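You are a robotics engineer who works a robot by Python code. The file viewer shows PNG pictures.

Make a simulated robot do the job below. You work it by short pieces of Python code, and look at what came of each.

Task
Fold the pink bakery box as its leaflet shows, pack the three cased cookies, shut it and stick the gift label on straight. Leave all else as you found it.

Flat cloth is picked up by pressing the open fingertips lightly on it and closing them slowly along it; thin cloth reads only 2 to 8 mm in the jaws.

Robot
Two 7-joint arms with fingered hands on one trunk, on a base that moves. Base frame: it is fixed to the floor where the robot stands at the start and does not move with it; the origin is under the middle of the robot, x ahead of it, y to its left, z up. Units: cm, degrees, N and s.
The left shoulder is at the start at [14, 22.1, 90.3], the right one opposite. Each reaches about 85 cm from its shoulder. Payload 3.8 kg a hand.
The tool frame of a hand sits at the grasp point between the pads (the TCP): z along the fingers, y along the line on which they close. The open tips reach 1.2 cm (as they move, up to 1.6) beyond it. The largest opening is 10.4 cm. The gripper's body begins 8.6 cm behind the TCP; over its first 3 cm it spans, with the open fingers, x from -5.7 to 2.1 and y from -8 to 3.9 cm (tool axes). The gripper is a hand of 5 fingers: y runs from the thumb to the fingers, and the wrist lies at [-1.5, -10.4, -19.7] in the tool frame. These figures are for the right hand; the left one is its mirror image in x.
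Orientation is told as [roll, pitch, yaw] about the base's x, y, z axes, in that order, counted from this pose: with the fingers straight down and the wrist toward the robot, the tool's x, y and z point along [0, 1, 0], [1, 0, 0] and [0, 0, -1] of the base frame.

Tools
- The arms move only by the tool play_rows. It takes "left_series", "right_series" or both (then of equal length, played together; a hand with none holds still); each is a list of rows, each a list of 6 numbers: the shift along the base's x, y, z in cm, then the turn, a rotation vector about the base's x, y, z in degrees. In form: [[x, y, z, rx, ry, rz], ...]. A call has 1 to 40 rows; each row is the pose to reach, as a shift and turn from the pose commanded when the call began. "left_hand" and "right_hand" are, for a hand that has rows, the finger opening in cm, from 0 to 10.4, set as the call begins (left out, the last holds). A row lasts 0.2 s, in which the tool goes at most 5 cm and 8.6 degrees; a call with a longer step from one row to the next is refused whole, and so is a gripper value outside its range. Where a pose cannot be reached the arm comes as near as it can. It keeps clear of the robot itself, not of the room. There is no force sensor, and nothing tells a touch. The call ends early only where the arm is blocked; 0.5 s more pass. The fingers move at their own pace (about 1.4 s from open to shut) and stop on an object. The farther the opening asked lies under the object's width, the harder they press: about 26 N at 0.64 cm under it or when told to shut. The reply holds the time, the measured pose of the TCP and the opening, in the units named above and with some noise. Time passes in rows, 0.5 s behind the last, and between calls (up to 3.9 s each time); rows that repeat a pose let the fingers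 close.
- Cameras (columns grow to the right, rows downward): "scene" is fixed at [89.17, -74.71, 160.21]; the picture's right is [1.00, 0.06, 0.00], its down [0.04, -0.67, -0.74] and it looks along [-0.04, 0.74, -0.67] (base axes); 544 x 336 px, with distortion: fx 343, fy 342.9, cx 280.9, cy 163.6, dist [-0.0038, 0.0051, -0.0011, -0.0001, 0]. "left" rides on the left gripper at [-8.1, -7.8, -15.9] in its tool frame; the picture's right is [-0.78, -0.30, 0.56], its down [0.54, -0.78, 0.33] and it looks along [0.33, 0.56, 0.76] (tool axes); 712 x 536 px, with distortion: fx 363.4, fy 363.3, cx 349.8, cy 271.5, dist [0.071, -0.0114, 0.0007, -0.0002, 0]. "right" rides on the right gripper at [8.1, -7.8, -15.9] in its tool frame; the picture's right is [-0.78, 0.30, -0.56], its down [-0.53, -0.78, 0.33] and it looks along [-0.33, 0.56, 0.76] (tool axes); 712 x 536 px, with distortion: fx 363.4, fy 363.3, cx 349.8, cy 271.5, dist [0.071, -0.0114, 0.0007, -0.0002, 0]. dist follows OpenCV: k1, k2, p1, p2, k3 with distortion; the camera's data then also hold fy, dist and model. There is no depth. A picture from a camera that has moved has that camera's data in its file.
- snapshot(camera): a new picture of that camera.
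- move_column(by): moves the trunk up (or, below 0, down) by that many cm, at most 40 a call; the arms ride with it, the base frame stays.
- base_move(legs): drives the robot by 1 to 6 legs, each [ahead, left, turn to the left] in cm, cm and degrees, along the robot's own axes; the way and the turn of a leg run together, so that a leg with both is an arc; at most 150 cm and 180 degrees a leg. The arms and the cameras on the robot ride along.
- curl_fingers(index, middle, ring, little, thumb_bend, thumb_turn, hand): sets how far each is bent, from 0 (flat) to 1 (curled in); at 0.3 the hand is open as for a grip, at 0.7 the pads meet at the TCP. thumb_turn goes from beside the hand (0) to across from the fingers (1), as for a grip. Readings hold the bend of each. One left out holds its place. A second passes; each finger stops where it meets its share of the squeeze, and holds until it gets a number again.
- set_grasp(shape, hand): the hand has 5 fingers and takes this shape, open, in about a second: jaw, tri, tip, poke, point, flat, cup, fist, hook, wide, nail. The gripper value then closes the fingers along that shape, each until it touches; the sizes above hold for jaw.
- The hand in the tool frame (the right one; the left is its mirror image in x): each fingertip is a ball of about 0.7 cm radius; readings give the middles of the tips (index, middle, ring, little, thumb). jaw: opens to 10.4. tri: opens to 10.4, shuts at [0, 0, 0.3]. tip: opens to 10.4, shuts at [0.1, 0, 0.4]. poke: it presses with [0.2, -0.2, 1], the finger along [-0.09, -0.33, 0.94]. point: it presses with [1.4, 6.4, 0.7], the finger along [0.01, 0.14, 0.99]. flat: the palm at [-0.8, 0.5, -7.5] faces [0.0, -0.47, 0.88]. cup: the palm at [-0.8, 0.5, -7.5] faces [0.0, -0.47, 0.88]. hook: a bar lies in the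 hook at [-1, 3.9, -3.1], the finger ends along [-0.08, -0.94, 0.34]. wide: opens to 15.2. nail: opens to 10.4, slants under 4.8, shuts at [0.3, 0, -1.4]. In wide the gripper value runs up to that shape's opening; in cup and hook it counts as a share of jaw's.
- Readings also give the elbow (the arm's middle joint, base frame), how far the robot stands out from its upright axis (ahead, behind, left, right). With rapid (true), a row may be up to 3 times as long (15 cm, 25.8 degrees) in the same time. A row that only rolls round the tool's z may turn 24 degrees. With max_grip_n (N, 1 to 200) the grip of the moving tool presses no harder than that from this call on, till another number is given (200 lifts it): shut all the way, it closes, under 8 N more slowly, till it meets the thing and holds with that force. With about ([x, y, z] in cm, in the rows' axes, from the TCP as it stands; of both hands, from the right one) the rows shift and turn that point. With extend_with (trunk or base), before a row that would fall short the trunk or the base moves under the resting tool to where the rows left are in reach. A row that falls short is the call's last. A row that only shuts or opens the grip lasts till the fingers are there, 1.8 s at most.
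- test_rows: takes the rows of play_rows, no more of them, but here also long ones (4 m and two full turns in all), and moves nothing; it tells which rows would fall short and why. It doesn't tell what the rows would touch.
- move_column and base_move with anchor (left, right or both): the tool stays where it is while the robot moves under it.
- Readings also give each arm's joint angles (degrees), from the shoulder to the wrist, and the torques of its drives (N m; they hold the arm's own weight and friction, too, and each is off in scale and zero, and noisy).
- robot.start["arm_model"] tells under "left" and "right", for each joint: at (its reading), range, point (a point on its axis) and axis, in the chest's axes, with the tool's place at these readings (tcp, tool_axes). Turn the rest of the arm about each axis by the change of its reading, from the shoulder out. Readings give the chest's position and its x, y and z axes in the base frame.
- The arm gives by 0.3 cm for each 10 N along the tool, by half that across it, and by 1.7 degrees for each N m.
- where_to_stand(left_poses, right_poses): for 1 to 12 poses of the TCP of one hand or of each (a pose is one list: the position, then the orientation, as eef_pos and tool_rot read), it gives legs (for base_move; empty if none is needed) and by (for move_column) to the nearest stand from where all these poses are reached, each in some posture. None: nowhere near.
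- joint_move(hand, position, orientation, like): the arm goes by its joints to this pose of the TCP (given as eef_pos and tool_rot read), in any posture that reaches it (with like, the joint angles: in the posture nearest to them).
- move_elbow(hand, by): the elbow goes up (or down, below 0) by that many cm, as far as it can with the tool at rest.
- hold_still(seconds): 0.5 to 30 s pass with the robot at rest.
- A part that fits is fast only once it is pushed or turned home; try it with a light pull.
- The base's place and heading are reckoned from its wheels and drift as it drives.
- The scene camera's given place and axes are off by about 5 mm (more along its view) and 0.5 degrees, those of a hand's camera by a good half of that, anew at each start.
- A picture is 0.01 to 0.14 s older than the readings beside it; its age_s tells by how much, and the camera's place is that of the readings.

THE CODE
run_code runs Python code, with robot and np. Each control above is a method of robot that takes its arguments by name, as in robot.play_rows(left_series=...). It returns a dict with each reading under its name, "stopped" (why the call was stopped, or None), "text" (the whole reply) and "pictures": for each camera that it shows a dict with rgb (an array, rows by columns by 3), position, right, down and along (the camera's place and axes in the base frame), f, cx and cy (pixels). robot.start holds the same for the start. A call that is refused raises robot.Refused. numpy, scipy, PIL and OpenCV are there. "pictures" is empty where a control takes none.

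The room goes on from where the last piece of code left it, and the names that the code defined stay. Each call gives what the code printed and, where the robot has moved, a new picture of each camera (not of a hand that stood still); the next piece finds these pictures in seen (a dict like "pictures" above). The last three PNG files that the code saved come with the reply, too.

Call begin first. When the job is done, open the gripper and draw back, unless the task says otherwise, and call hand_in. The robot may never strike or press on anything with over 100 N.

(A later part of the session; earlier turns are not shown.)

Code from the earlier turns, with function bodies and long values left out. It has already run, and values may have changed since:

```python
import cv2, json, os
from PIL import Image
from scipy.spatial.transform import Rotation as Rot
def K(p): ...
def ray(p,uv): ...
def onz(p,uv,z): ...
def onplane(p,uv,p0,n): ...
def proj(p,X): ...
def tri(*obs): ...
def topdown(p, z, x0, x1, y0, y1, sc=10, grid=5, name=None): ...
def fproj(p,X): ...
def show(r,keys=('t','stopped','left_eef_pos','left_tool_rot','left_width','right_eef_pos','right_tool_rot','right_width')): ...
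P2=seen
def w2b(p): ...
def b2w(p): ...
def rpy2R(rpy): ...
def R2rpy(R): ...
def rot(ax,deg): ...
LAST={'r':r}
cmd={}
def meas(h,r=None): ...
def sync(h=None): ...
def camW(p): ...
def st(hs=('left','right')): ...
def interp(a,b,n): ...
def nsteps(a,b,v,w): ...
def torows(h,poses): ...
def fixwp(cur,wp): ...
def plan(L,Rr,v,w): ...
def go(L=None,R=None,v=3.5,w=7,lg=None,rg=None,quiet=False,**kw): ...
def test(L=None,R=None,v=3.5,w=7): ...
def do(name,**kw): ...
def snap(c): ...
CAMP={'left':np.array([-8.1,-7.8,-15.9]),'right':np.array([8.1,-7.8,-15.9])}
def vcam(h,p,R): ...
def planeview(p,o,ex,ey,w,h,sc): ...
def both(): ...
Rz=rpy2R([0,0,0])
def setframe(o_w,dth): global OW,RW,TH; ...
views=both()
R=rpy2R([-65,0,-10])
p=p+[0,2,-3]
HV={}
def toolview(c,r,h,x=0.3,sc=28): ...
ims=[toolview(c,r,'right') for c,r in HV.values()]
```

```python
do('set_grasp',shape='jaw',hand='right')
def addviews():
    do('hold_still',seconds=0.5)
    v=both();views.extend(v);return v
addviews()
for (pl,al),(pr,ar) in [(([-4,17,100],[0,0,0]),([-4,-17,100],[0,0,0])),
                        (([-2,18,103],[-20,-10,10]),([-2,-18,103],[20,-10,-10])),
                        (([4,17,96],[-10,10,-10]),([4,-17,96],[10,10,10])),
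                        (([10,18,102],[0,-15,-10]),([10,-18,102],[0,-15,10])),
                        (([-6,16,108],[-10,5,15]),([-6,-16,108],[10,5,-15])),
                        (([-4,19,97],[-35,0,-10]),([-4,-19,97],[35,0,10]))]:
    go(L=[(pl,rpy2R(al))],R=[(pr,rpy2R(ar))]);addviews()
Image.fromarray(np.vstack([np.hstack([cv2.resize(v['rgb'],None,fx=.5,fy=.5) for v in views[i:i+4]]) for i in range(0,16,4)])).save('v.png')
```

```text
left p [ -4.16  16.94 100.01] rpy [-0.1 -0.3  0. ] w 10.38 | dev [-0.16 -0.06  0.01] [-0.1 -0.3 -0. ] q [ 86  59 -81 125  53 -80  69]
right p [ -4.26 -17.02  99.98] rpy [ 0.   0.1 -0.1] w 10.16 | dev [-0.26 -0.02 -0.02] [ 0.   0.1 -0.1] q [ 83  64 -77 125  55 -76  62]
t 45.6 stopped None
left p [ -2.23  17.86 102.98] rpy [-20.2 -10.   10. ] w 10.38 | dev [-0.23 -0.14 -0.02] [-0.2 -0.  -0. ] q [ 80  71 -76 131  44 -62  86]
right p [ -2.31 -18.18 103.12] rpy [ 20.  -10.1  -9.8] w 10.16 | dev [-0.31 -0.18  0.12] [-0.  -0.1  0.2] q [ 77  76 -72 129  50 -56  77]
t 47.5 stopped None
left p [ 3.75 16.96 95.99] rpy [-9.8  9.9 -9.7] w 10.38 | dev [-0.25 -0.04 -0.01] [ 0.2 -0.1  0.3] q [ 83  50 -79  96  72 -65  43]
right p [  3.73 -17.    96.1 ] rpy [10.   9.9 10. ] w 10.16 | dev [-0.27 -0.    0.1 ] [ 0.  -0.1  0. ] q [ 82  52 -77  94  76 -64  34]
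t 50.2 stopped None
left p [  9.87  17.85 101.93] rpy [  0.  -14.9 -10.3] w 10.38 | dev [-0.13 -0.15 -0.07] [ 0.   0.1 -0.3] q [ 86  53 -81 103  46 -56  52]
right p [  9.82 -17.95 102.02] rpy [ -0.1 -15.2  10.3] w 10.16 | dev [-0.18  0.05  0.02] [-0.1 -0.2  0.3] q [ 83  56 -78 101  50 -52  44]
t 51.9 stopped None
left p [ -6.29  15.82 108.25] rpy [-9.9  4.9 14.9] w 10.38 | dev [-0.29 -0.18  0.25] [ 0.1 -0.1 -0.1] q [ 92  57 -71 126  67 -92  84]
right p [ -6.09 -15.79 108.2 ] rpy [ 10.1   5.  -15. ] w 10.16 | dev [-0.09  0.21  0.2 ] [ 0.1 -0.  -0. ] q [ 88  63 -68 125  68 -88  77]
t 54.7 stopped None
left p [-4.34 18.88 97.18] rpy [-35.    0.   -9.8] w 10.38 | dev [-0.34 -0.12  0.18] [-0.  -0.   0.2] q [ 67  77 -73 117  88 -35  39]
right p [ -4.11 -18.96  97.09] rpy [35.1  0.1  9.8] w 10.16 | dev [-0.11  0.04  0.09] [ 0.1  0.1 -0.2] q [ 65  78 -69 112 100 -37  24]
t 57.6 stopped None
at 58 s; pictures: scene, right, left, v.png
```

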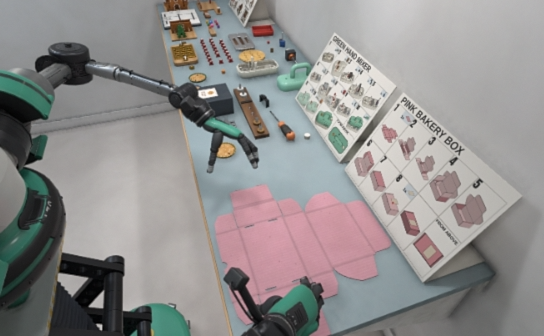

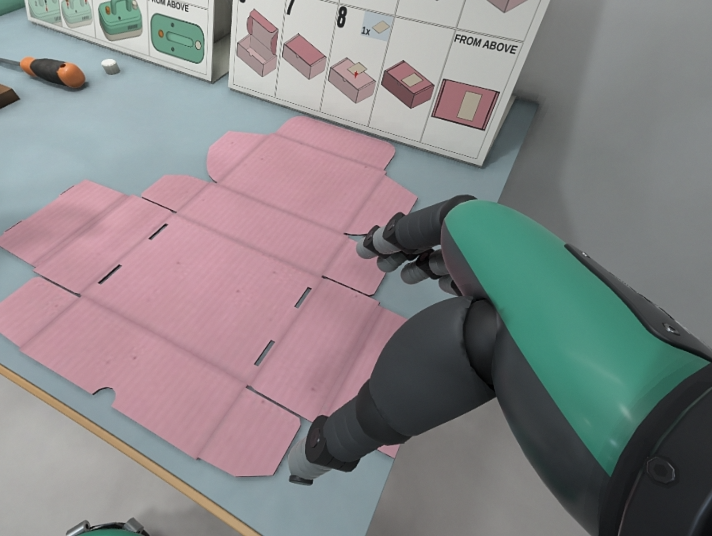

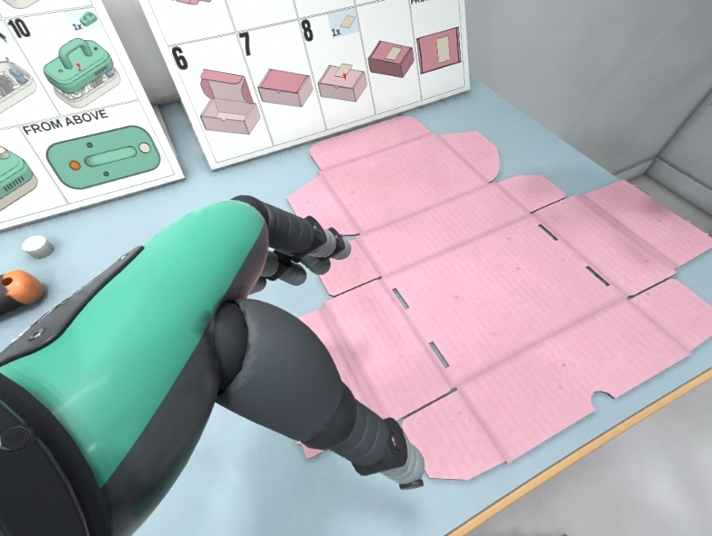

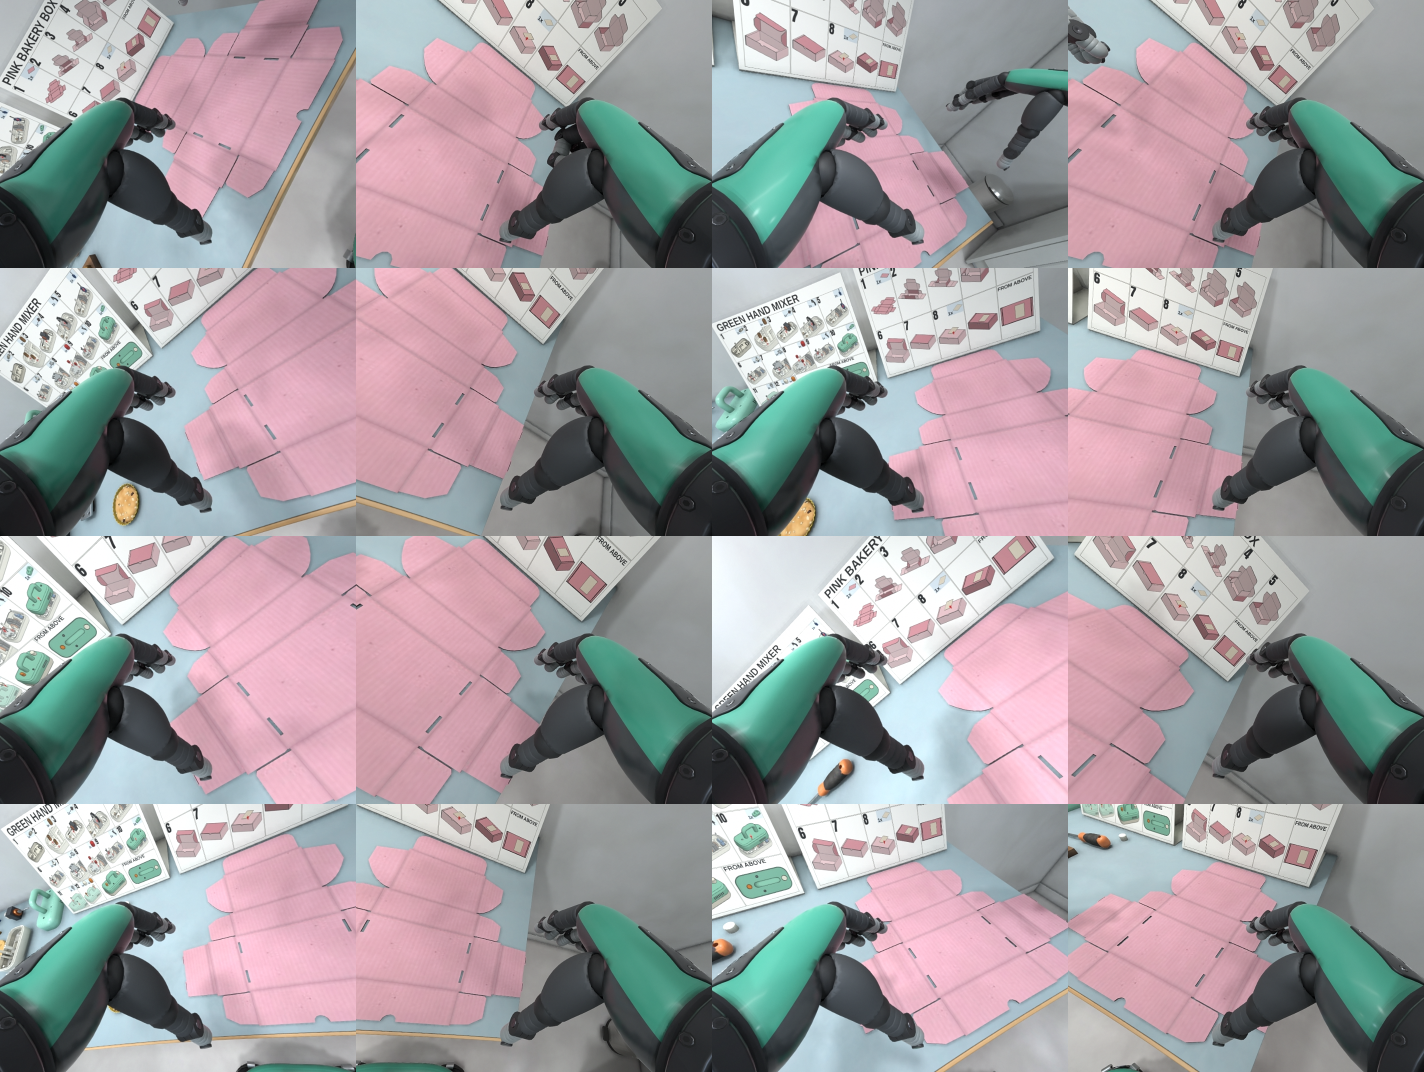

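```python
sc0=snap('scene');sc0['hand']='scene'
s0=camW(P2['scene']);s0['hand']='scene'
allv=views+[sc0,s0]
# planes: (origin, ex, ey, w, h)
lo=np.array([44.6,20.5,110.]);lex=np.array([0,-1,0.]);ley=np.array([-13.5,0,-26.]);ley/=np.linalg.norm(ley)
planes=[(np.array([32,26,83.4]),np.array([0,-1,0.]),np.array([-1,0,0.]),52,48),(lo,lex,ley,42,31)]
SC=14
def gray(im): 
    g=im[...,1].astype(np.float32);return cv2.GaussianBlur(g,(0,0),1.2)
tracks=[]
for o,ex,ey,w_,h_ in planes:
    rect=[planeview(v,o,ex,ey,w_,h_,SC) for v in allv]
    G=[gray(x) for x in rect]
    valid=[cv2.erode(((x.sum(2)>150)&~((x[...,1].astype(int)-x[...,0])>45)).astype(np.uint8),np.ones((3,3))) for x in rect]
    nz=[cv2.erode((x.sum(2)>0).astype(np.uint8),np.ones((9,9))) for x in rect]
    used=[]
    for ref in ([14,15,12,13,6,7] if o[2]<90 else [10,11,2,0]):
        pts=cv2.goodFeaturesToTrack(G[ref],80,0.02,18,mask=cv2.erode(nz[ref],np.ones((41,41))),blockSize=7)
        for pt in pts[:,0]:
            if any(np.linalg.norm(pt-u)<14 for u in used): continue
            x,y=int(pt[0]),int(pt[1]);T=14;S=12
            if x<T+S or y<T+S or x>=G[ref].shape[1]-T-S or y>=G[ref].shape[0]-T-S: continue
            if o[2]<90:
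                X=o+ex*x/SC+ey*y/SC
                if not(-14<X[0]<29 and -24<X[1]<24): continue
                pa=rect[ref][y-T:y+T+1,x-T:x+T+1].astype(int)
                if ((pa[...,0]-pa[...,1])>25).mean()<0.25 or (pa.sum(2)<270).mean()>0.12: continue
            t=G[ref][y-T:y+T+1,x-T:x+T+1];tr=[]
            for i in range(len(allv)):
                if nz[i][y-T-4:y+T+5,x-T-4:x+T+5].min()==0: continue
                m=cv2.matchTemplate(G[i][y-T-S:y+T+S+1,x-T-S:x+T+S+1],t,cv2.TM_CCOEFF_NORMED) if i<16 else None
                if i>=16:
                    S2=28
                    if x<T+S2 or y<T+S2 or x>=G[ref].shape[1]-T-S2 or y>=G[ref].shape[0]-T-S2: continue
                    m=cv2.matchTemplate(G[i][y-T-S2:y+T+S2+1,x-T-S2:x+T+S2+1],cv2.GaussianBlur(t,(0,0),1.5),cv2.TM_CCOEFF_NORMED)
                _,mx,_,(a,b)=cv2.minMaxLoc(m);n=m.shape[0]
                if mx<0.88 or a in(0,n-1) or b in(0,n-1): continue
                da=.5*(m[b,a-1]-m[b,a+1])/(m[b,a-1]-2*m[b,a]+m[b,a+1]);db=.5*(m[b-1,a]-m[b+1,a])/(m[b-1,a]-2*m[b,a]+m[b+1,a])
                X=o+ex*(x+a+da-n//2+.5)/SC+ey*(y+b+db-n//2+.5)/SC
                tr.append((i,fproj(allv[i],X[None])[0]))
            if len(tr)>=5: tracks.append((o+ex*x/SC+ey*y/SC,tr,o[2]<90));used.append(pt)
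    print(len(tracks))
def corr(v,c):
    q=dict(v);Rm=np.array([v['right'],v['down'],v['along']]).T
    q['position']=v['position']+Rm@c[:3];R2=Rm@Rot.from_rotvec(np.radians(c[3:6])).as_matrix()
    q['right'],q['down'],q['along']=R2.T
    return q
from scipy.optimize import least_squares
obs=[[(k,uv) for k,(X,tr,_) in enumerate(tracks) for i,uv in tr if i==j] for j in range(len(allv))]
HI={'left':0,'right':1,'scene':2}
def res(x):
    C=x[:18].reshape(3,6);X=x[18:].reshape(-1,3);out=[]
    for j,v in enumerate(allv):
        if not obs[j]:continue
        q=corr(v,C[HI[v['hand']]]);ks=[k for k,_ in obs[j]]
        out.append((fproj(q,X[ks])-np.array([u for _,u in obs[j]])).ravel())
    out.append((C[:2]/[.3,.3,.3,.3,.3,.3]).ravel()*2);out.append(C[2]/2)
    return np.concatenate(out)
x0=np.r_[np.zeros(18),np.array([t[0] for t in tracks]).ravel()]
print('before',np.median(np.abs(res(x0))),[len(o) for o in obs])
sol=least_squares(res,x0,loss='soft_l1',f_scale=1.0,max_nfev=30)
print(np.median(np.abs(res(sol.x))),np.percentile(np.abs(res(sol.x)),90));print(sol.x[:18].reshape(3,6).round(2))
X=sol.x[18:].reshape(-1,3);m=np.array([t[2] for t in tracks]);print(X[m].round(2))
```

```text
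53
167
before 2.152134080031715 [106, 100, 77, 97, 43, 60, 108, 109, 40, 52, 81, 88, 57, 69, 82, 42, 133, 134]
0.26772870118975717 1.006184869402586
[[-0.08  0.06  0.39 -0.21 -0.33  0.38]
 [-0.2   0.51  0.39  0.19 -0.41  0.39]
 [-0.54  1.26  0.79  0.04  1.05 -0.19]]
[[ -2.01  -9.31  82.45]
 [ -4.48  -9.3   82.46]
 [  4.9    9.83  82.4 ]
 [  4.7   -9.33  82.47]
 [  2.15  -9.38  82.44]
 [ -1.86   9.87  82.42]
 [  6.91  10.29  82.28]
 [  2.43   9.86  82.42]
 [ -4.29   9.89  82.4 ]
 [  6.73  -9.75  82.33]
 [ 13.35   9.46  82.25]
 [  7.22  15.73  82.1 ]
 [ -6.5   -9.69  82.43]
 [ 13.19  -9.09  82.35]
 [ -6.36  10.35  82.25]
 [ -8.78   0.75  82.22]
 [  6.75 -15.27  82.19]
 [ -6.06 -16.55  82.33]
 [ -6.85 -11.78  82.34]
 [  7.05  14.59  82.11]
 [  1.13  -3.08  82.42]
 [  4.72  -9.42  82.35]
 [ -2.    -9.4   82.47]
 [ 13.15  -9.11  82.33]
 [ -4.51  -9.41  82.51]
 [  2.19  -9.41  82.5 ]
 [  6.86  -9.78  81.93]
 [  6.96 -15.41  81.94]
 [ -6.51  -9.8   82.26]
 [ 25.5   -8.78  82.26]
 [  6.64 -16.72  81.94]
 [ -8.79   0.69  82.19]
 [ 22.72 -14.72  82.  ]
 [  1.11  -3.08  82.42]
 [ -6.91 -11.79  82.69]
 [ -6.47  16.14  82.39]
 [ -5.72  17.27  82.26]
 [ 19.93   7.06  82.38]
 [ 14.1   11.13  82.37]
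 [ 24.86  -6.3   82.35]
 [  1.24   4.8   82.25]
 [  4.76  -4.99  82.36]
 [-12.64   1.45  82.16]
 [-12.45  -9.81  82.16]
 [ 18.6  -14.65  82.24]
 [ 21.04  12.66  82.22]
 [ -4.07 -15.04  82.27]
 [ 14.12 -11.35  82.43]
 [ 18.72  14.86  82.22]
 [  7.29  12.47  81.71]
 [ 13.32   9.37  82.34]
 [  6.85 -12.75  82.23]
 [ 10.96 -15.9   82.28]]
at 58 s; pictures: none, as the robot has not moved
```

```python
CC={h:sol.x[:18].reshape(3,6)[i].copy() for h,i in HI.items()}
def cam(c,p): 
    q=corr(camW(p),CC[c]);q['hand']=c;return q
def snap(c):
    r=robot.snapshot(camera=c);return cam(c,r['pictures'][c])
def S(c): return cam(c,seen[c])
def tips(h,r=None):
    r=r or LAST['r'];p,R=meas(h,r);return p+np.array(r[h+'_fingertips'])@R.T
np.set_printoptions(suppress=True,precision=2,linewidth=160)
ZB=82.35
v=[corr(x,CC[x['hand']]) for x in views]
a=topdown(v[12],ZB,-16,32,-26,26,22,grid=2);b=topdown(v[13],ZB,-16,32,-26,26,22,grid=2)
a[:,a.shape[1]//2:]=b[:,a.shape[1]//2:];Image.fromarray(a).save('td.png')
do('set_grasp',shape='poke',hand='right')
go(R=[([0,-4,92],Rz),([0,-4,85],Rz)],L=[([-4,21,97],rpy2R([-35,0,-10]))])
for z in np.arange(84.4,82.7,-0.2):
    r=go(R=[[0,-4,z]],quiet=True)
    p,R=meas('right');print(round(z,2),(p-cmd['right'][0]),R2rpy(R),tips('right')[0],r['right_fingertips'][0],r['right_joint torques'])
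    if p[2]-z>0.45: break
```

```text
left p [-4.23 21.03 97.03] rpy [-35.    0.   -9.7] w 10.38 | dev [-0.23  0.03  0.03] [ 0.  -0.   0.3] q [ 66  80 -72 116  94 -35  33]
right p [-0.36 -4.17 85.06] rpy [-0.1  0.1 -0.1] w 0.0 | dev [-0.36 -0.17  0.06] [-0.1  0.1 -0.1] q [ 73  35 -89 103  33 -71  76]
t 61.8 stopped None
84.4 [-0.3  -0.08  0.04] [ 0.   0.  -0.1] [-0.29 -3.94 84.1 ] [0.14, 0.01, 0.34] [13.89, -0.37, 7.38, 2.15, -0.72, 0.24, 0.05]
84.2 [-0.05  0.03  0.12] [ 0.   0.1 -0.1] [-0.04 -3.83 83.98] [0.14, 0.01, 0.34] [14.15, -0.1, 7.25, 2.33, -0.66, 0.13, 0.06]
84.0 [-0.15 -0.08 -0.05] [ 0.   0.1 -0.1] [-0.14 -3.94 83.61] [0.14, 0.01, 0.34] [13.94, -0.26, 7.44, 2.4, -0.73, 0.2, 0.06]
83.8 [-0.19  0.11 -0.06] [ 0.   0.  -0.1] [-0.18 -3.75 83.4 ] [0.14, 0.01, 0.34] [13.74, -0.37, 7.4, 2.19, -0.72, 0.21, 0.03]
83.6 [-0.11 -0.05  0.02] [ 0.   0.1 -0.1] [-0.1  -3.91 83.28] [0.14, 0.01, 0.34] [13.88, -0.38, 7.5, 2.33, -0.72, 0.2, 0.05]
83.4 [-0.32  0.08  0.15] [ 0.   0.  -0.1] [-0.31 -3.78 83.21] [0.14, 0.01, 0.34] [13.67, -0.36, 7.37, 2.24, -0.7, 0.21, 0.03]
83.2 [-0.17  0.05  0.14] [ 0.   0.  -0.1] [-0.25 -3.77 82.97] [0.18, -0.08, 0.37] [12.61, -0.35, 6.6, 2.24, -0.4, 0.18, 0.03]
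83.0 [-0.23  0.08  0.37] [-0.  -0.1 -0.1] [-0.31 -3.74 83.  ] [0.18, -0.08, 0.37] [10.58, -0.7, 5.3, 1.69, -0.03, 0.24, 0.01]
82.8 [-0.25  0.08  0.53] [ 0.1 -0.2 -0.1] [-0.37 -3.59 83.12] [0.33, -0.12, 0.21] [9.93, -0.1, 4.16, 1.79, 0.15, 0.23, 0.03]
at 67 s; pictures: scene, right, left, td.png
```

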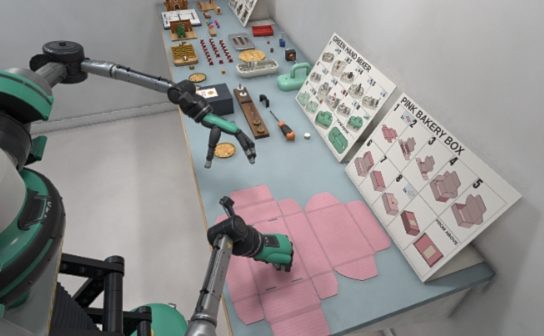

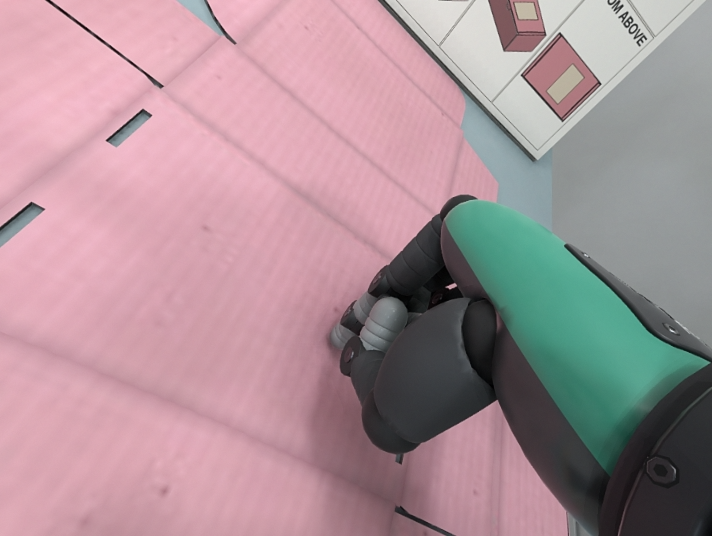

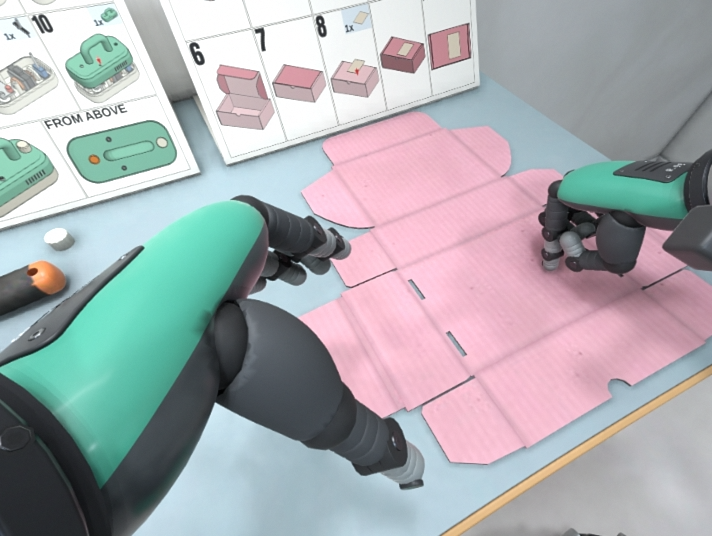

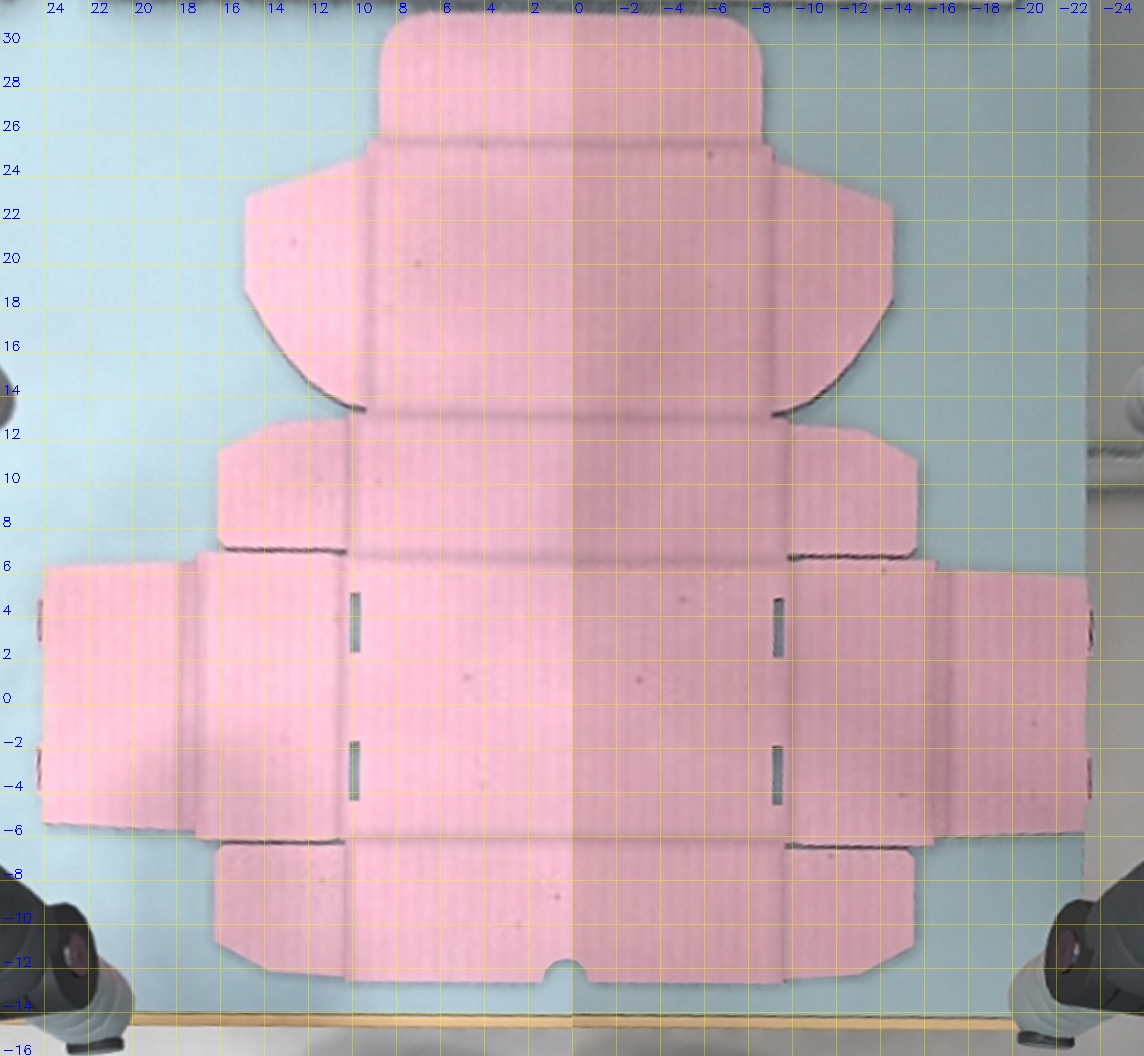

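```python
setframe([0.2,0.3],-0.7)
Z0=82.3
p=cmd['right'][0].copy()
go(R=[[p[0],p[1],83.0]],quiet=True)
go(R=[[p[0]-4.5,p[1]-4,83.0]],v=0.6)
r=LAST['r'];print(tips('right')[0],r['right_fingertips'][0],r['right_joint torques'])
c=snap('left');topdown(c,Z0,-20,32,-34,24,18,grid=2,name='td.png');
```

```text
right p [-4.93 -8.31 83.32] rpy [ 0.1 -0.1  0.6] w 0.0 | dev [-0.29 -0.    0.32] [ 0.1 -0.1 -0.1] q [ 70  45 -91 114  28 -70  80]
t 70.2 stopped None
[-5.14 -8.02 83.11] [0.29, -0.2, 0.21] [10.09, 1.49, 5.13, 2.09, -0.01, -0.27, -0.1]
at 70 s; pictures: scene, right, td.png
```

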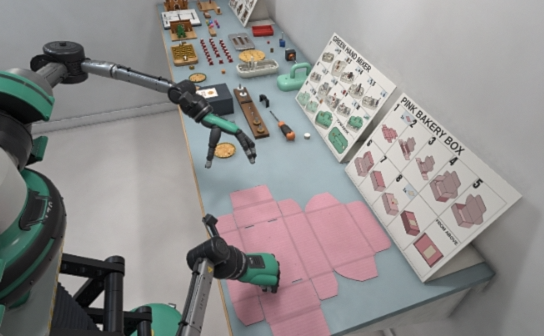

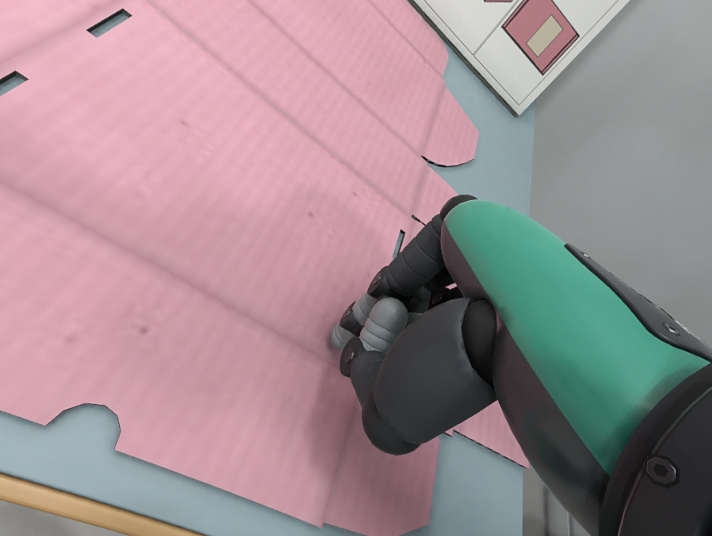

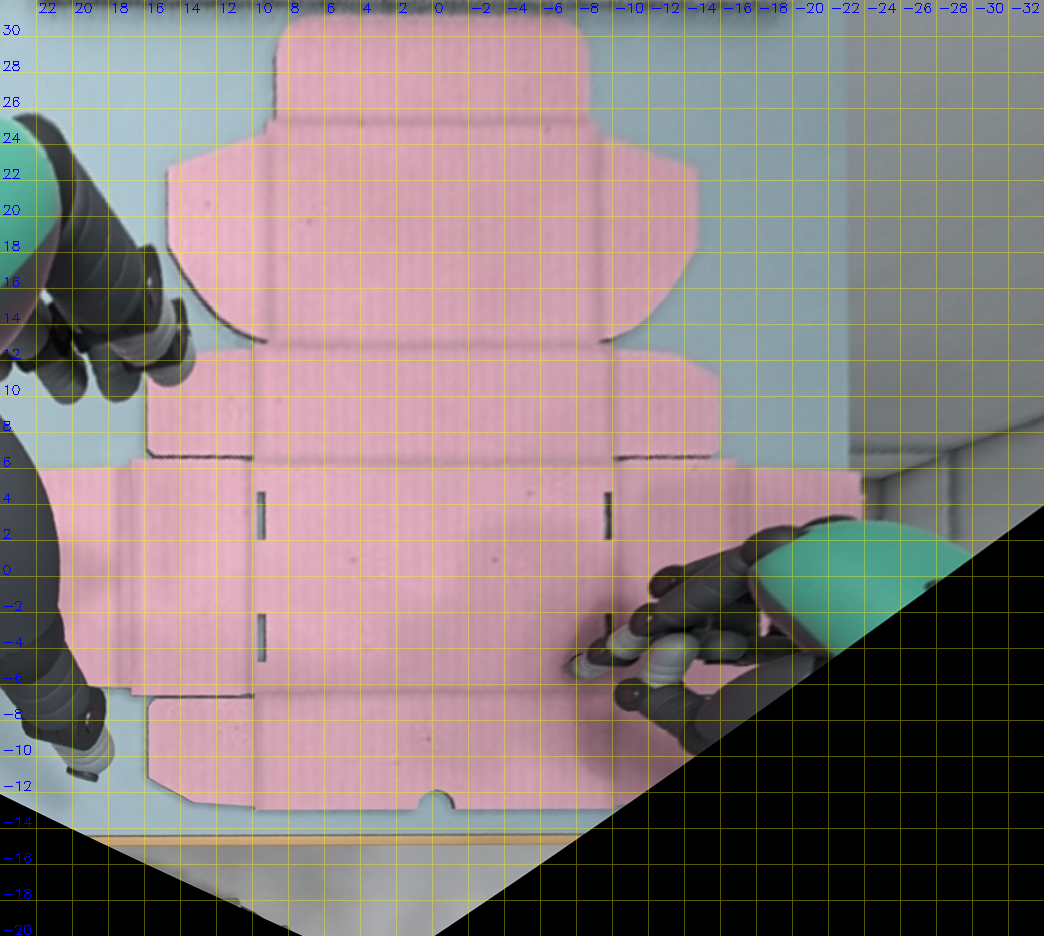

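```python
go(R=[cmd['right'][0]+[0,0,7]],quiet=True)
r=do('curl_fingers',hand='right',index=0.0,middle=1,ring=1,little=1,thumb_bend=1.0,thumb_turn=0.58)
r=do('hold_still',seconds=0.5)
print(r['right_bend'],r['right_fingertips'])
def tipoff(h,i=0): return np.array(LAST['r'][h+'_fingertips'][i])
def at(tip,R,off): return (np.array(tip,float)-R@off,R)
OFF=tipoff('right')
R=rpy2R([0,20,15])
go(R=[at([3,0,88],R,OFF),at([3,0,84],R,OFF)])
for z in np.arange(83.6,82.4,-0.2):
    r=go(R=[at([3,0,z],R,OFF)],quiet=True)
    p,_=meas('right');print(round(z,2),(p-cmd['right'][0]),tips('right')[0],r['right_fingertips'][0],r['right_joint torques'])
    if z<82.7: break
```

```text
[0.38, 1.0, 1.0, 1.0, 1.0, 0.81] [[0.69, 4.63, 0.62], [-0.98, -0.79, -5.72], [-2.45, -1.02, -6.38], [-3.68, -0.83, -6.66], [2.37, 3.59, -3.72]]
right p [-1.1  -1.51 86.19] rpy [ 0.  20.2 15.1] w 4.09 | dev [-0.28  0.23  0.02] [-0.1  0.2  0.1] q [ 78  26 -86  86  62 -74  47]
t 74.6 stopped None
83.6 [-0.28 -0.04  0.1 ] [ 7.62  1.73 84.52] [1.11, 9.23, -1.94] [15.55, 0.07, 7.58, 2.21, -0.26, 0.33, 0.03]
83.4 [-0.35 -0.13  0.1 ] [ 8.13  2.   84.68] [1.31, 9.72, -2.5] [15.94, -0.86, 7.48, 1.65, -0.21, 0.27, 0.01]
83.2 [-0.21 -0.1   0.02] [ 8.28  2.01 84.4 ] [1.31, 9.72, -2.5] [16.26, -0.97, 7.61, 1.69, -0.17, 0.23, -0.04]
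83.0 [-0.26  0.1   0.1 ] [ 8.23  2.22 84.28] [1.31, 9.72, -2.5] [15.64, -0.88, 7.38, 1.67, -0.26, 0.36, 0.0]
82.8 [-0.22  0.04  0.09] [ 8.26  2.15 84.07] [1.31, 9.72, -2.5] [15.74, -0.66, 7.41, 1.77, -0.31, 0.32, 0.02]
82.6 [-0.28 -0.04  0.09] [ 8.2   2.1  83.87] [1.31, 9.72, -2.5] [15.46, -0.86, 7.44, 1.76, -0.29, 0.36, 0.01]
at 78 s; pictures: scene, right
```

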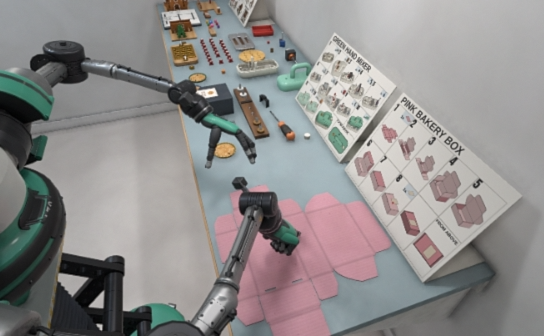

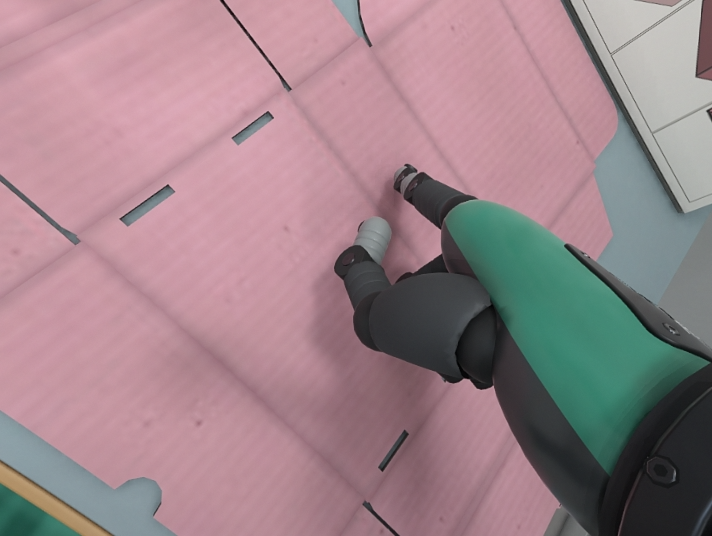

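```python
def settle(h,n=10):
    prev=np.array(LAST['r'][h+'_fingertips'])
    for i in range(n):
        r=do('hold_still',seconds=0.7);cur=np.array(r[h+'_fingertips'])
        if np.abs(cur-prev).max()<0.03:break
        prev=cur
    return r
def curl(h,**kw):
    do('curl_fingers',hand=h,**kw);r=settle(h);print(h,r[h+'_bend'],r[h+'_fingertips']);return r
def shape(h,s):
    do('set_grasp',shape=s,hand=h);r=settle(h);print(h,r[h+'_bend'],r[h+'_fingertips']);return r
OFF=tipoff('right');print(LAST['r']['right_bend'],LAST['r']['right_fingertips'])
go(R=[at([3,0,84.5],R,OFF),at([3,0,84],R,OFF)])
for z in np.arange(83.4,82.3,-0.2):
    r=go(R=[at([3,0,z],R,OFF)],quiet=True)
    p,_=meas('right');print(round(z,2),(p-cmd['right'][0]),tips('right')[0],r['right_fingertips'][0],r['right_joint torques'])
go(R=[cmd['right'][0]+[-3,-1,0]],v=0.5)
r=LAST['r'];print(tips('right')[0],r['right_fingertips'][0],r['right_joint torques'])
c=snap('left');topdown(c,Z0,-20,32,-34,24,18,grid=2,name='td.png');
```

```text
[0.0, 1.0, 1.0, 1.0, 1.0, 0.81] [[1.31, 9.72, -2.5], [-0.98, -0.79, -5.72], [-2.45, -1.02, -6.38], [-3.68, -0.83, -6.66], [2.32, 3.57, -3.48]]
right p [-6.52 -3.76 85.04] rpy [ 0.  20.2 15. ] w 4.83 | dev [-0.21  0.09  0.06] [-0.1  0.2  0. ] q [ 76  34 -88 101  59 -74  54]
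t 79.4 stopped None
83.4 [-0.15  0.    0.2 ] [ 2.85  0.01 83.59] [1.31, 9.72, -2.5] [14.47, -0.18, 7.63, 2.14, -0.35, 0.24, 0.03]
83.2 [-0.26  0.1   0.09] [ 2.73  0.12 83.28] [1.31, 9.72, -2.5] [14.19, -0.51, 7.57, 1.99, -0.34, 0.28, 0.05]
83.0 [-0.24  0.01  0.12] [ 2.8  -0.11 83.18] [1.17, 9.71, -2.57] [14.3, -0.45, 7.54, 2.11, -0.34, 0.3, 0.03]
82.8 [-0.27  0.04  0.13] [ 2.92 -0.01 82.97] [1.19, 9.86, -2.61] [14.18, 0.6, 7.37, 2.24, -0.33, 0.27, 0.03]
82.6 [-0.21 -0.11  0.01] [ 3.23 -0.12 82.99] [1.21, 10.0, -2.96] [13.89, -0.2, 7.28, 1.81, -0.18, 0.25, -0.03]
82.4 [-0.41 -0.06  0.21] [ 3.02 -0.03 82.97] [1.21, 10.0, -2.96] [13.23, 0.35, 6.89, 2.47, -0.22, 0.17, 0.06]
right p [-9.63 -4.89 83.25] rpy [-0.  19.9 15.1] w 5.4 | dev [-0.32 -0.04 -0.13] [ 0.  -0.1  0.1] q [ 73  39 -89 108  55 -73  58]
t 84.6 stopped None
[ 0.66 -0.96 82.91] [1.11, 10.42, -3.41] [13.51, -0.16, 7.47, 2.15, -0.23, 0.14, -0.01]
at 85 s; pictures: scene, right, td.png
```

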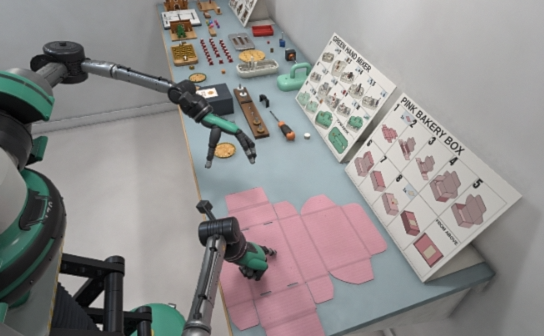

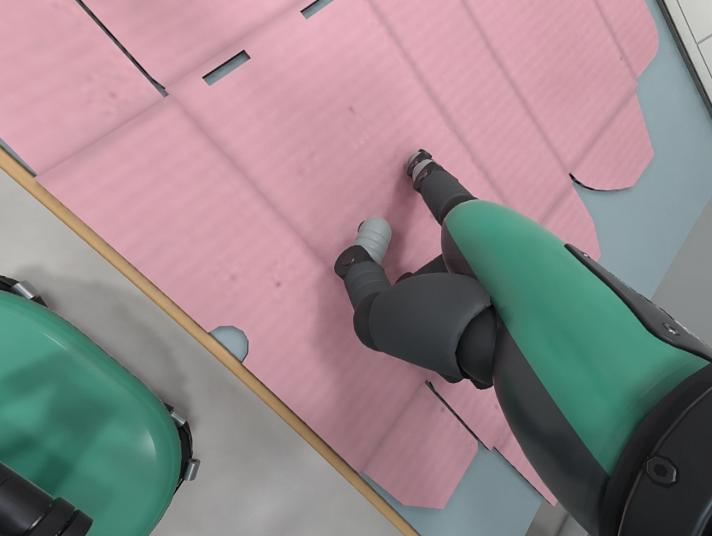

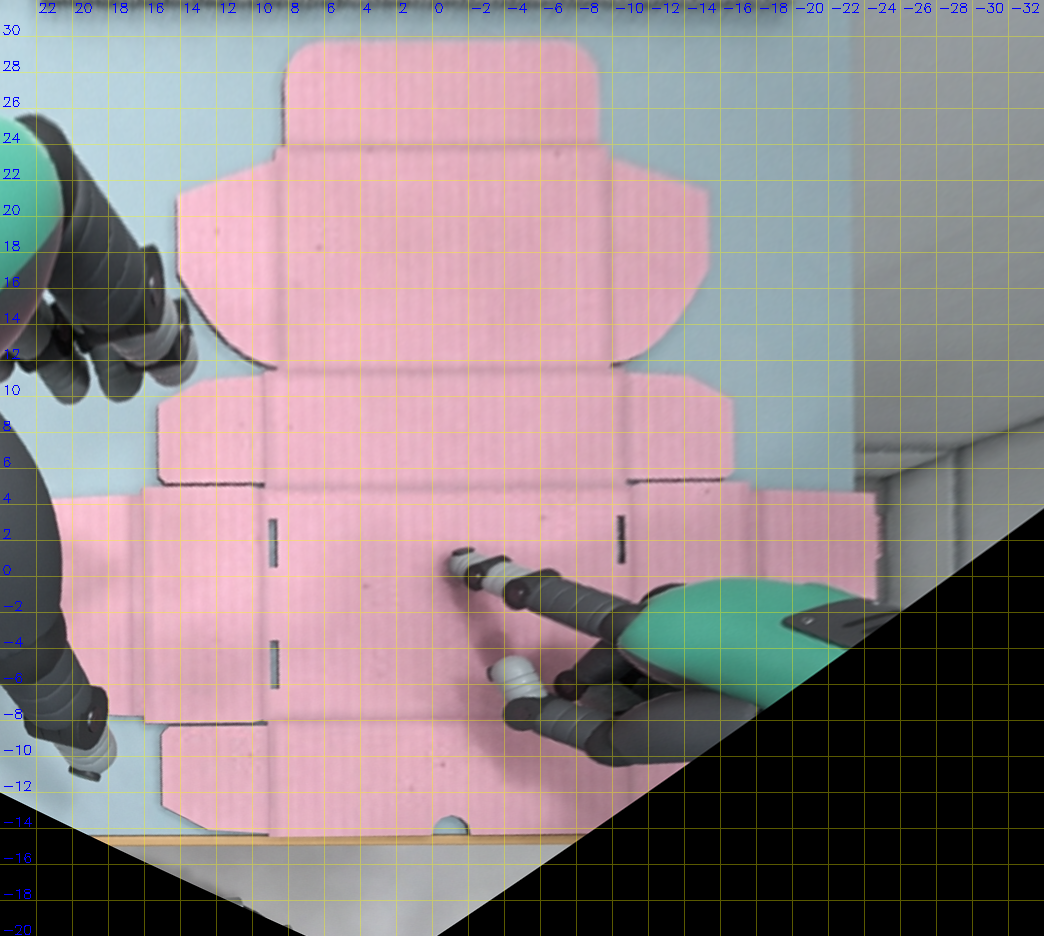

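```python
go(R=[cmd['right'][0]+[-3.0,-3,0],cmd['right'][0]+[-3.1,-12.3,0]],v=0.7)
r=LAST['r'];print(tips('right')[0],r['right_fingertips'][0],r['right_joint torques'])
go(L=[([-6,10,98],rpy2R([-30,0,-10]))])
c=snap('left');topdown(c,Z0,-22,30,-40,16,18,grid=2,name='td.png');
```

```text
right p [-12.72 -17.02  83.62] rpy [ 0.3 19.3 15.3] w 4.84 | dev [-0.31  0.13  0.24] [ 0.5 -0.6  0.2] q [ 71  63 -89 120  57 -66  48]
t 89.3 stopped None
[ -3.33 -13.12  82.9 ] [1.3, 9.76, -2.65] [9.57, 2.47, 5.77, 0.84, -0.17, -0.31, 0.02]
left p [-6.3   9.98 98.03] rpy [-30.    0.2  -9.7] w 10.38 | dev [-0.3  -0.02  0.03] [0.  0.2 0.3] q [ 72  66 -75 124  64 -46  64]
t 91.6 stopped None
at 92 s; pictures: scene, right, left, td.png
```

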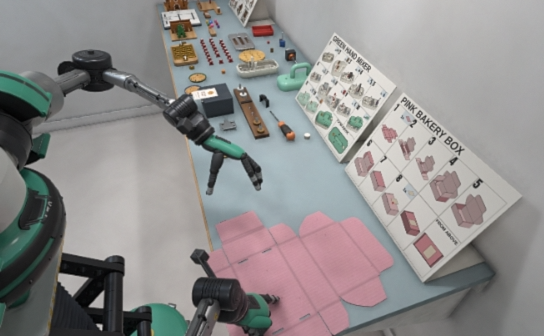

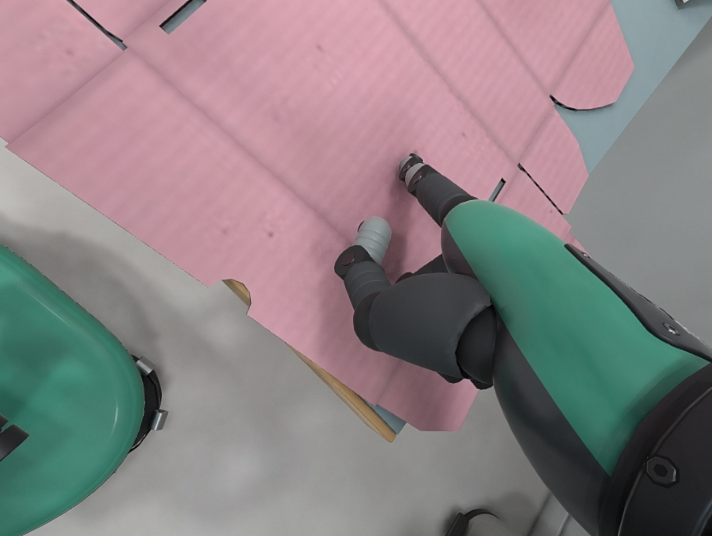

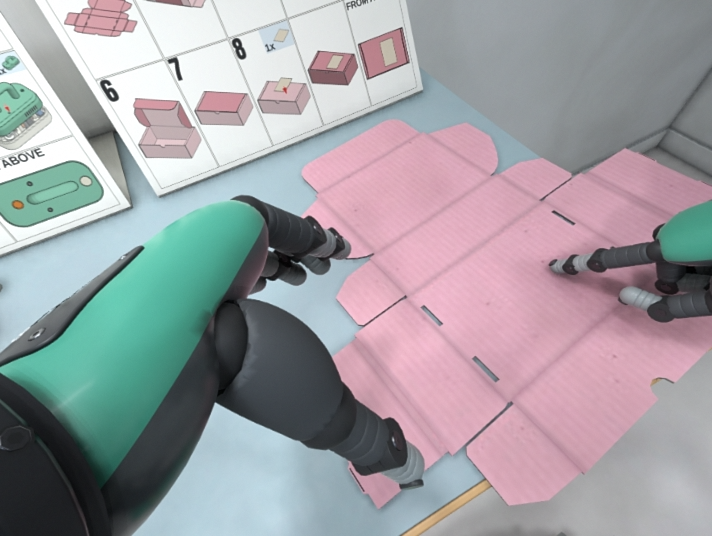

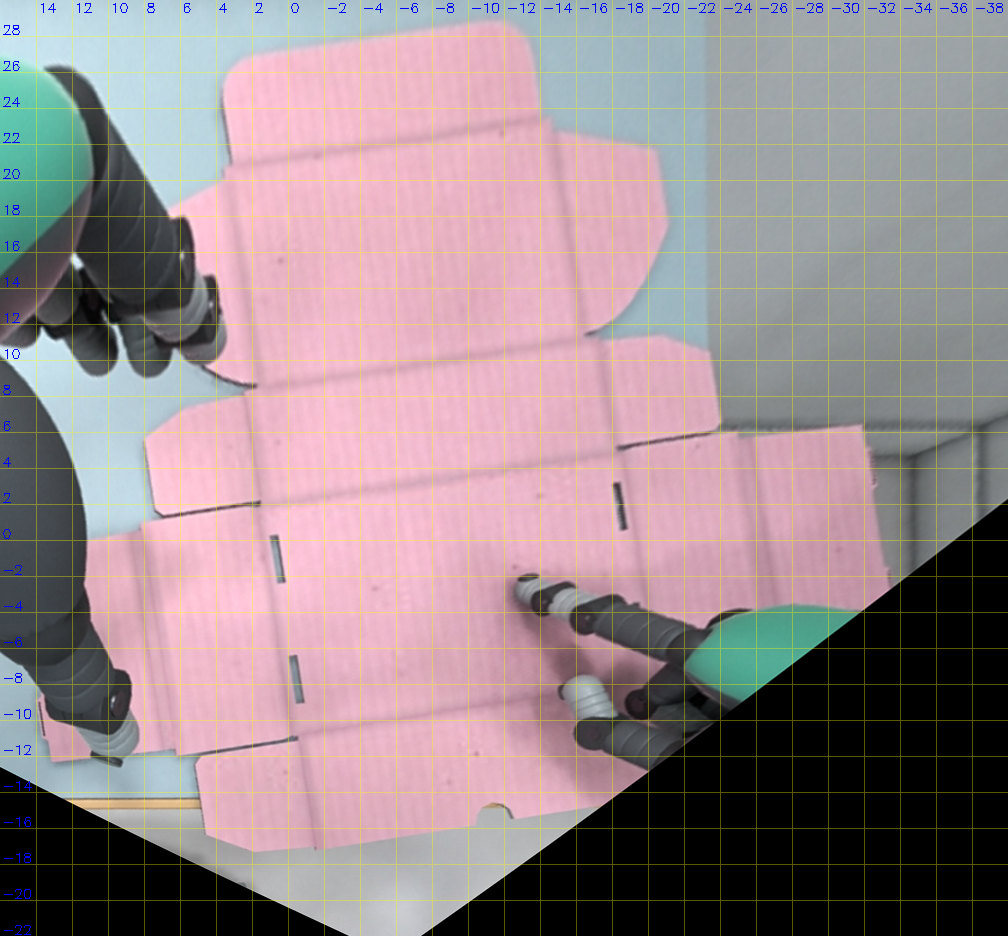

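```python
go(R=[cmd['right'][0]+[0,0,4],([-8,-26,98],rpy2R([25,0,10]))],quiet=True)
def basemove(legs,**kw):
    r=do('base_move',legs=legs,**kw);do('hold_still',seconds=0.5);sync();print(LAST['r']['robot x, y, heading'],b2w(list(LAST['r']['robot x, y, heading'][:2])+[0]),LAST['r']['stands out'])
basemove([[4,-12,0]])
ZM=82.25
PAN={}
def addp(n,par,poly,h0=None,h1=None): PAN[n]=dict(par=par,poly=np.array(poly,float),h0=h0,h1=h1)
addp('base',None,[[-6.3,-10.25],[-6.3,10.25],[6.3,10.25],[6.3,-10.25]])
addp('F','base',[[-6.3,-9.9],[-12.85,-9.9],[-12.85,-1],[-11.9,0],[-12.85,1],[-12.85,9.9],[-6.3,9.9]],[-6.3,0],[0,1])
addp('B','base',[[6.3,-9.9],[12.85,-9.9],[12.85,9.9],[6.3,9.9]],[6.3,0],[0,-1])
addp('L','B',[[12.85,-9.1],[25.25,-9.1],[25.25,9.1],[12.85,9.1]],[12.85,0],[0,-1])
addp('T','L',[[25.25,-8.7],[29.7,-8.7],[31.1,-7.2],[31.1,7.2],[29.7,8.7],[25.25,8.7]],[25.25,0],[0,-1])
for sd,g in(('l',1),('r',-1)):
    m=np.array([1,g])
    addp('eF'+sd,'F',np.array([[-6.6,9.9],[-6.6,15.9],[-11.15,15.9],[-12.5,13.5],[-12.7,9.9]])*m,[0,9.9*g],[g,0])
    addp('eB'+sd,'B',np.array([[6.6,9.9],[6.6,15.9],[11.15,15.9],[12.5,13.5],[12.7,9.9]])*m,[0,9.9*g],[g,0])
    addp('D'+sd,'L',np.array([[13.0,9.1],[13.5,11.0],[15.3,12.9],[18.3,14.75],[22.6,14.75],[24.6,9.1]])*m,[0,9.1*g],[g,0])
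    addp('S'+sd,'base',np.array([[-6.5,10.25],[-6.5,16.7],[6.5,16.7],[6.5,10.25]])*m,[0,10.25*g],[g,0])
    addp('U'+sd,'S'+sd,np.array([[-6.1,16.7],[-6.1,17.4],[6.1,17.4],[6.1,16.7]])*m,[0,16.7*g],[g,0])
    addp('I'+sd,'U'+sd,np.array([[-6.1,17.4],[-5.8,23.7],[-4.3,23.7],[-4.3,23.95],[-2.4,23.95],[-2.4,23.7],[2.4,23.7],[2.4,23.95],[4.3,23.95],[4.3,23.7],[5.8,23.7],[6.1,17.4]])*m,[0,17.4*g],[g,0])
BOX=dict(x=-3.0,y=-9.4,th=8.5);ANG={k:0. for k in PAN}
def Tp(n,ang=None,box=None):
    ang=ang or ANG;box=box or BOX
    P=PAN[n]
    if P['par'] is None: return rot('z',box['th']),np.array([box['x'],box['y'],ZM])
    Rp,tp=Tp(P['par'],ang,box);Rh=rot(list(P['h1'])+[0],ang[n]);h=np.array(list(P['h0'])+[0.])
    return Rp@Rh,tp+Rp@(h-Rh@h)
def pp(n,xy,off=0,ang=None,box=None):
    R,t=Tp(n,ang,box);return t+R@np.array([xy[0],xy[1],off])
def A(**kw): d=dict(ANG);d.update(kw);return d
def bx(p): 
    R,t=Tp('base');return t+R@np.array(p,float)
def xb(p):
    R,t=Tp('base');return (np.array(p,float)-t)@R
def bR(rpy): return rot('z',BOX['th'])@rpy2R(rpy)
def overlay(c,ang=None,box=None,sc=1.5,names=None,tp=True):
    im=cv2.resize(c['rgb'],None,fx=sc,fy=sc,interpolation=cv2.INTER_CUBIC).copy()
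    for n in (names or PAN):
        R,t=Tp(n,ang,box);P=PAN[n]['poly'];P=np.c_[P,np.zeros(len(P))]@R.T+t
        for a,b in zip(P,np.roll(P,-1,0)):
            uv=fproj(c,np.linspace(a,b,8))
            if (uv[:,0]>-900).all(): cv2.polylines(im,[(((uv+.5)*sc-.5)*16).astype(np.int32)],False,(0,60,255),1,cv2.LINE_AA,4)
    if tp:
        for h in('left','right'):
            for uv in fproj(c,tips(h)):
                if uv[0]>-900: cv2.circle(im,tuple(((uv+.5)*sc).astype(int)),3,(255,255,0),-1)
    return im
def look(cs=('left','right'),ang=None,sc=1.3,name='ov.png'):
    global CS
    CS={c:snap(c) for c in cs}
    Image.fromarray(np.hstack([overlay(CS[c],ang,sc=sc if c!='scene' else sc*536/336) [:int(536*sc)-1] for c in cs])).save(name)
look()
```

```text
[43.9, -52.39, 21.2] [-48.26 -10.58   0.  ] [54.7, 36.5, 54.4, 57.9]
at 97 s; pictures: scene, right, left, ov.png
```

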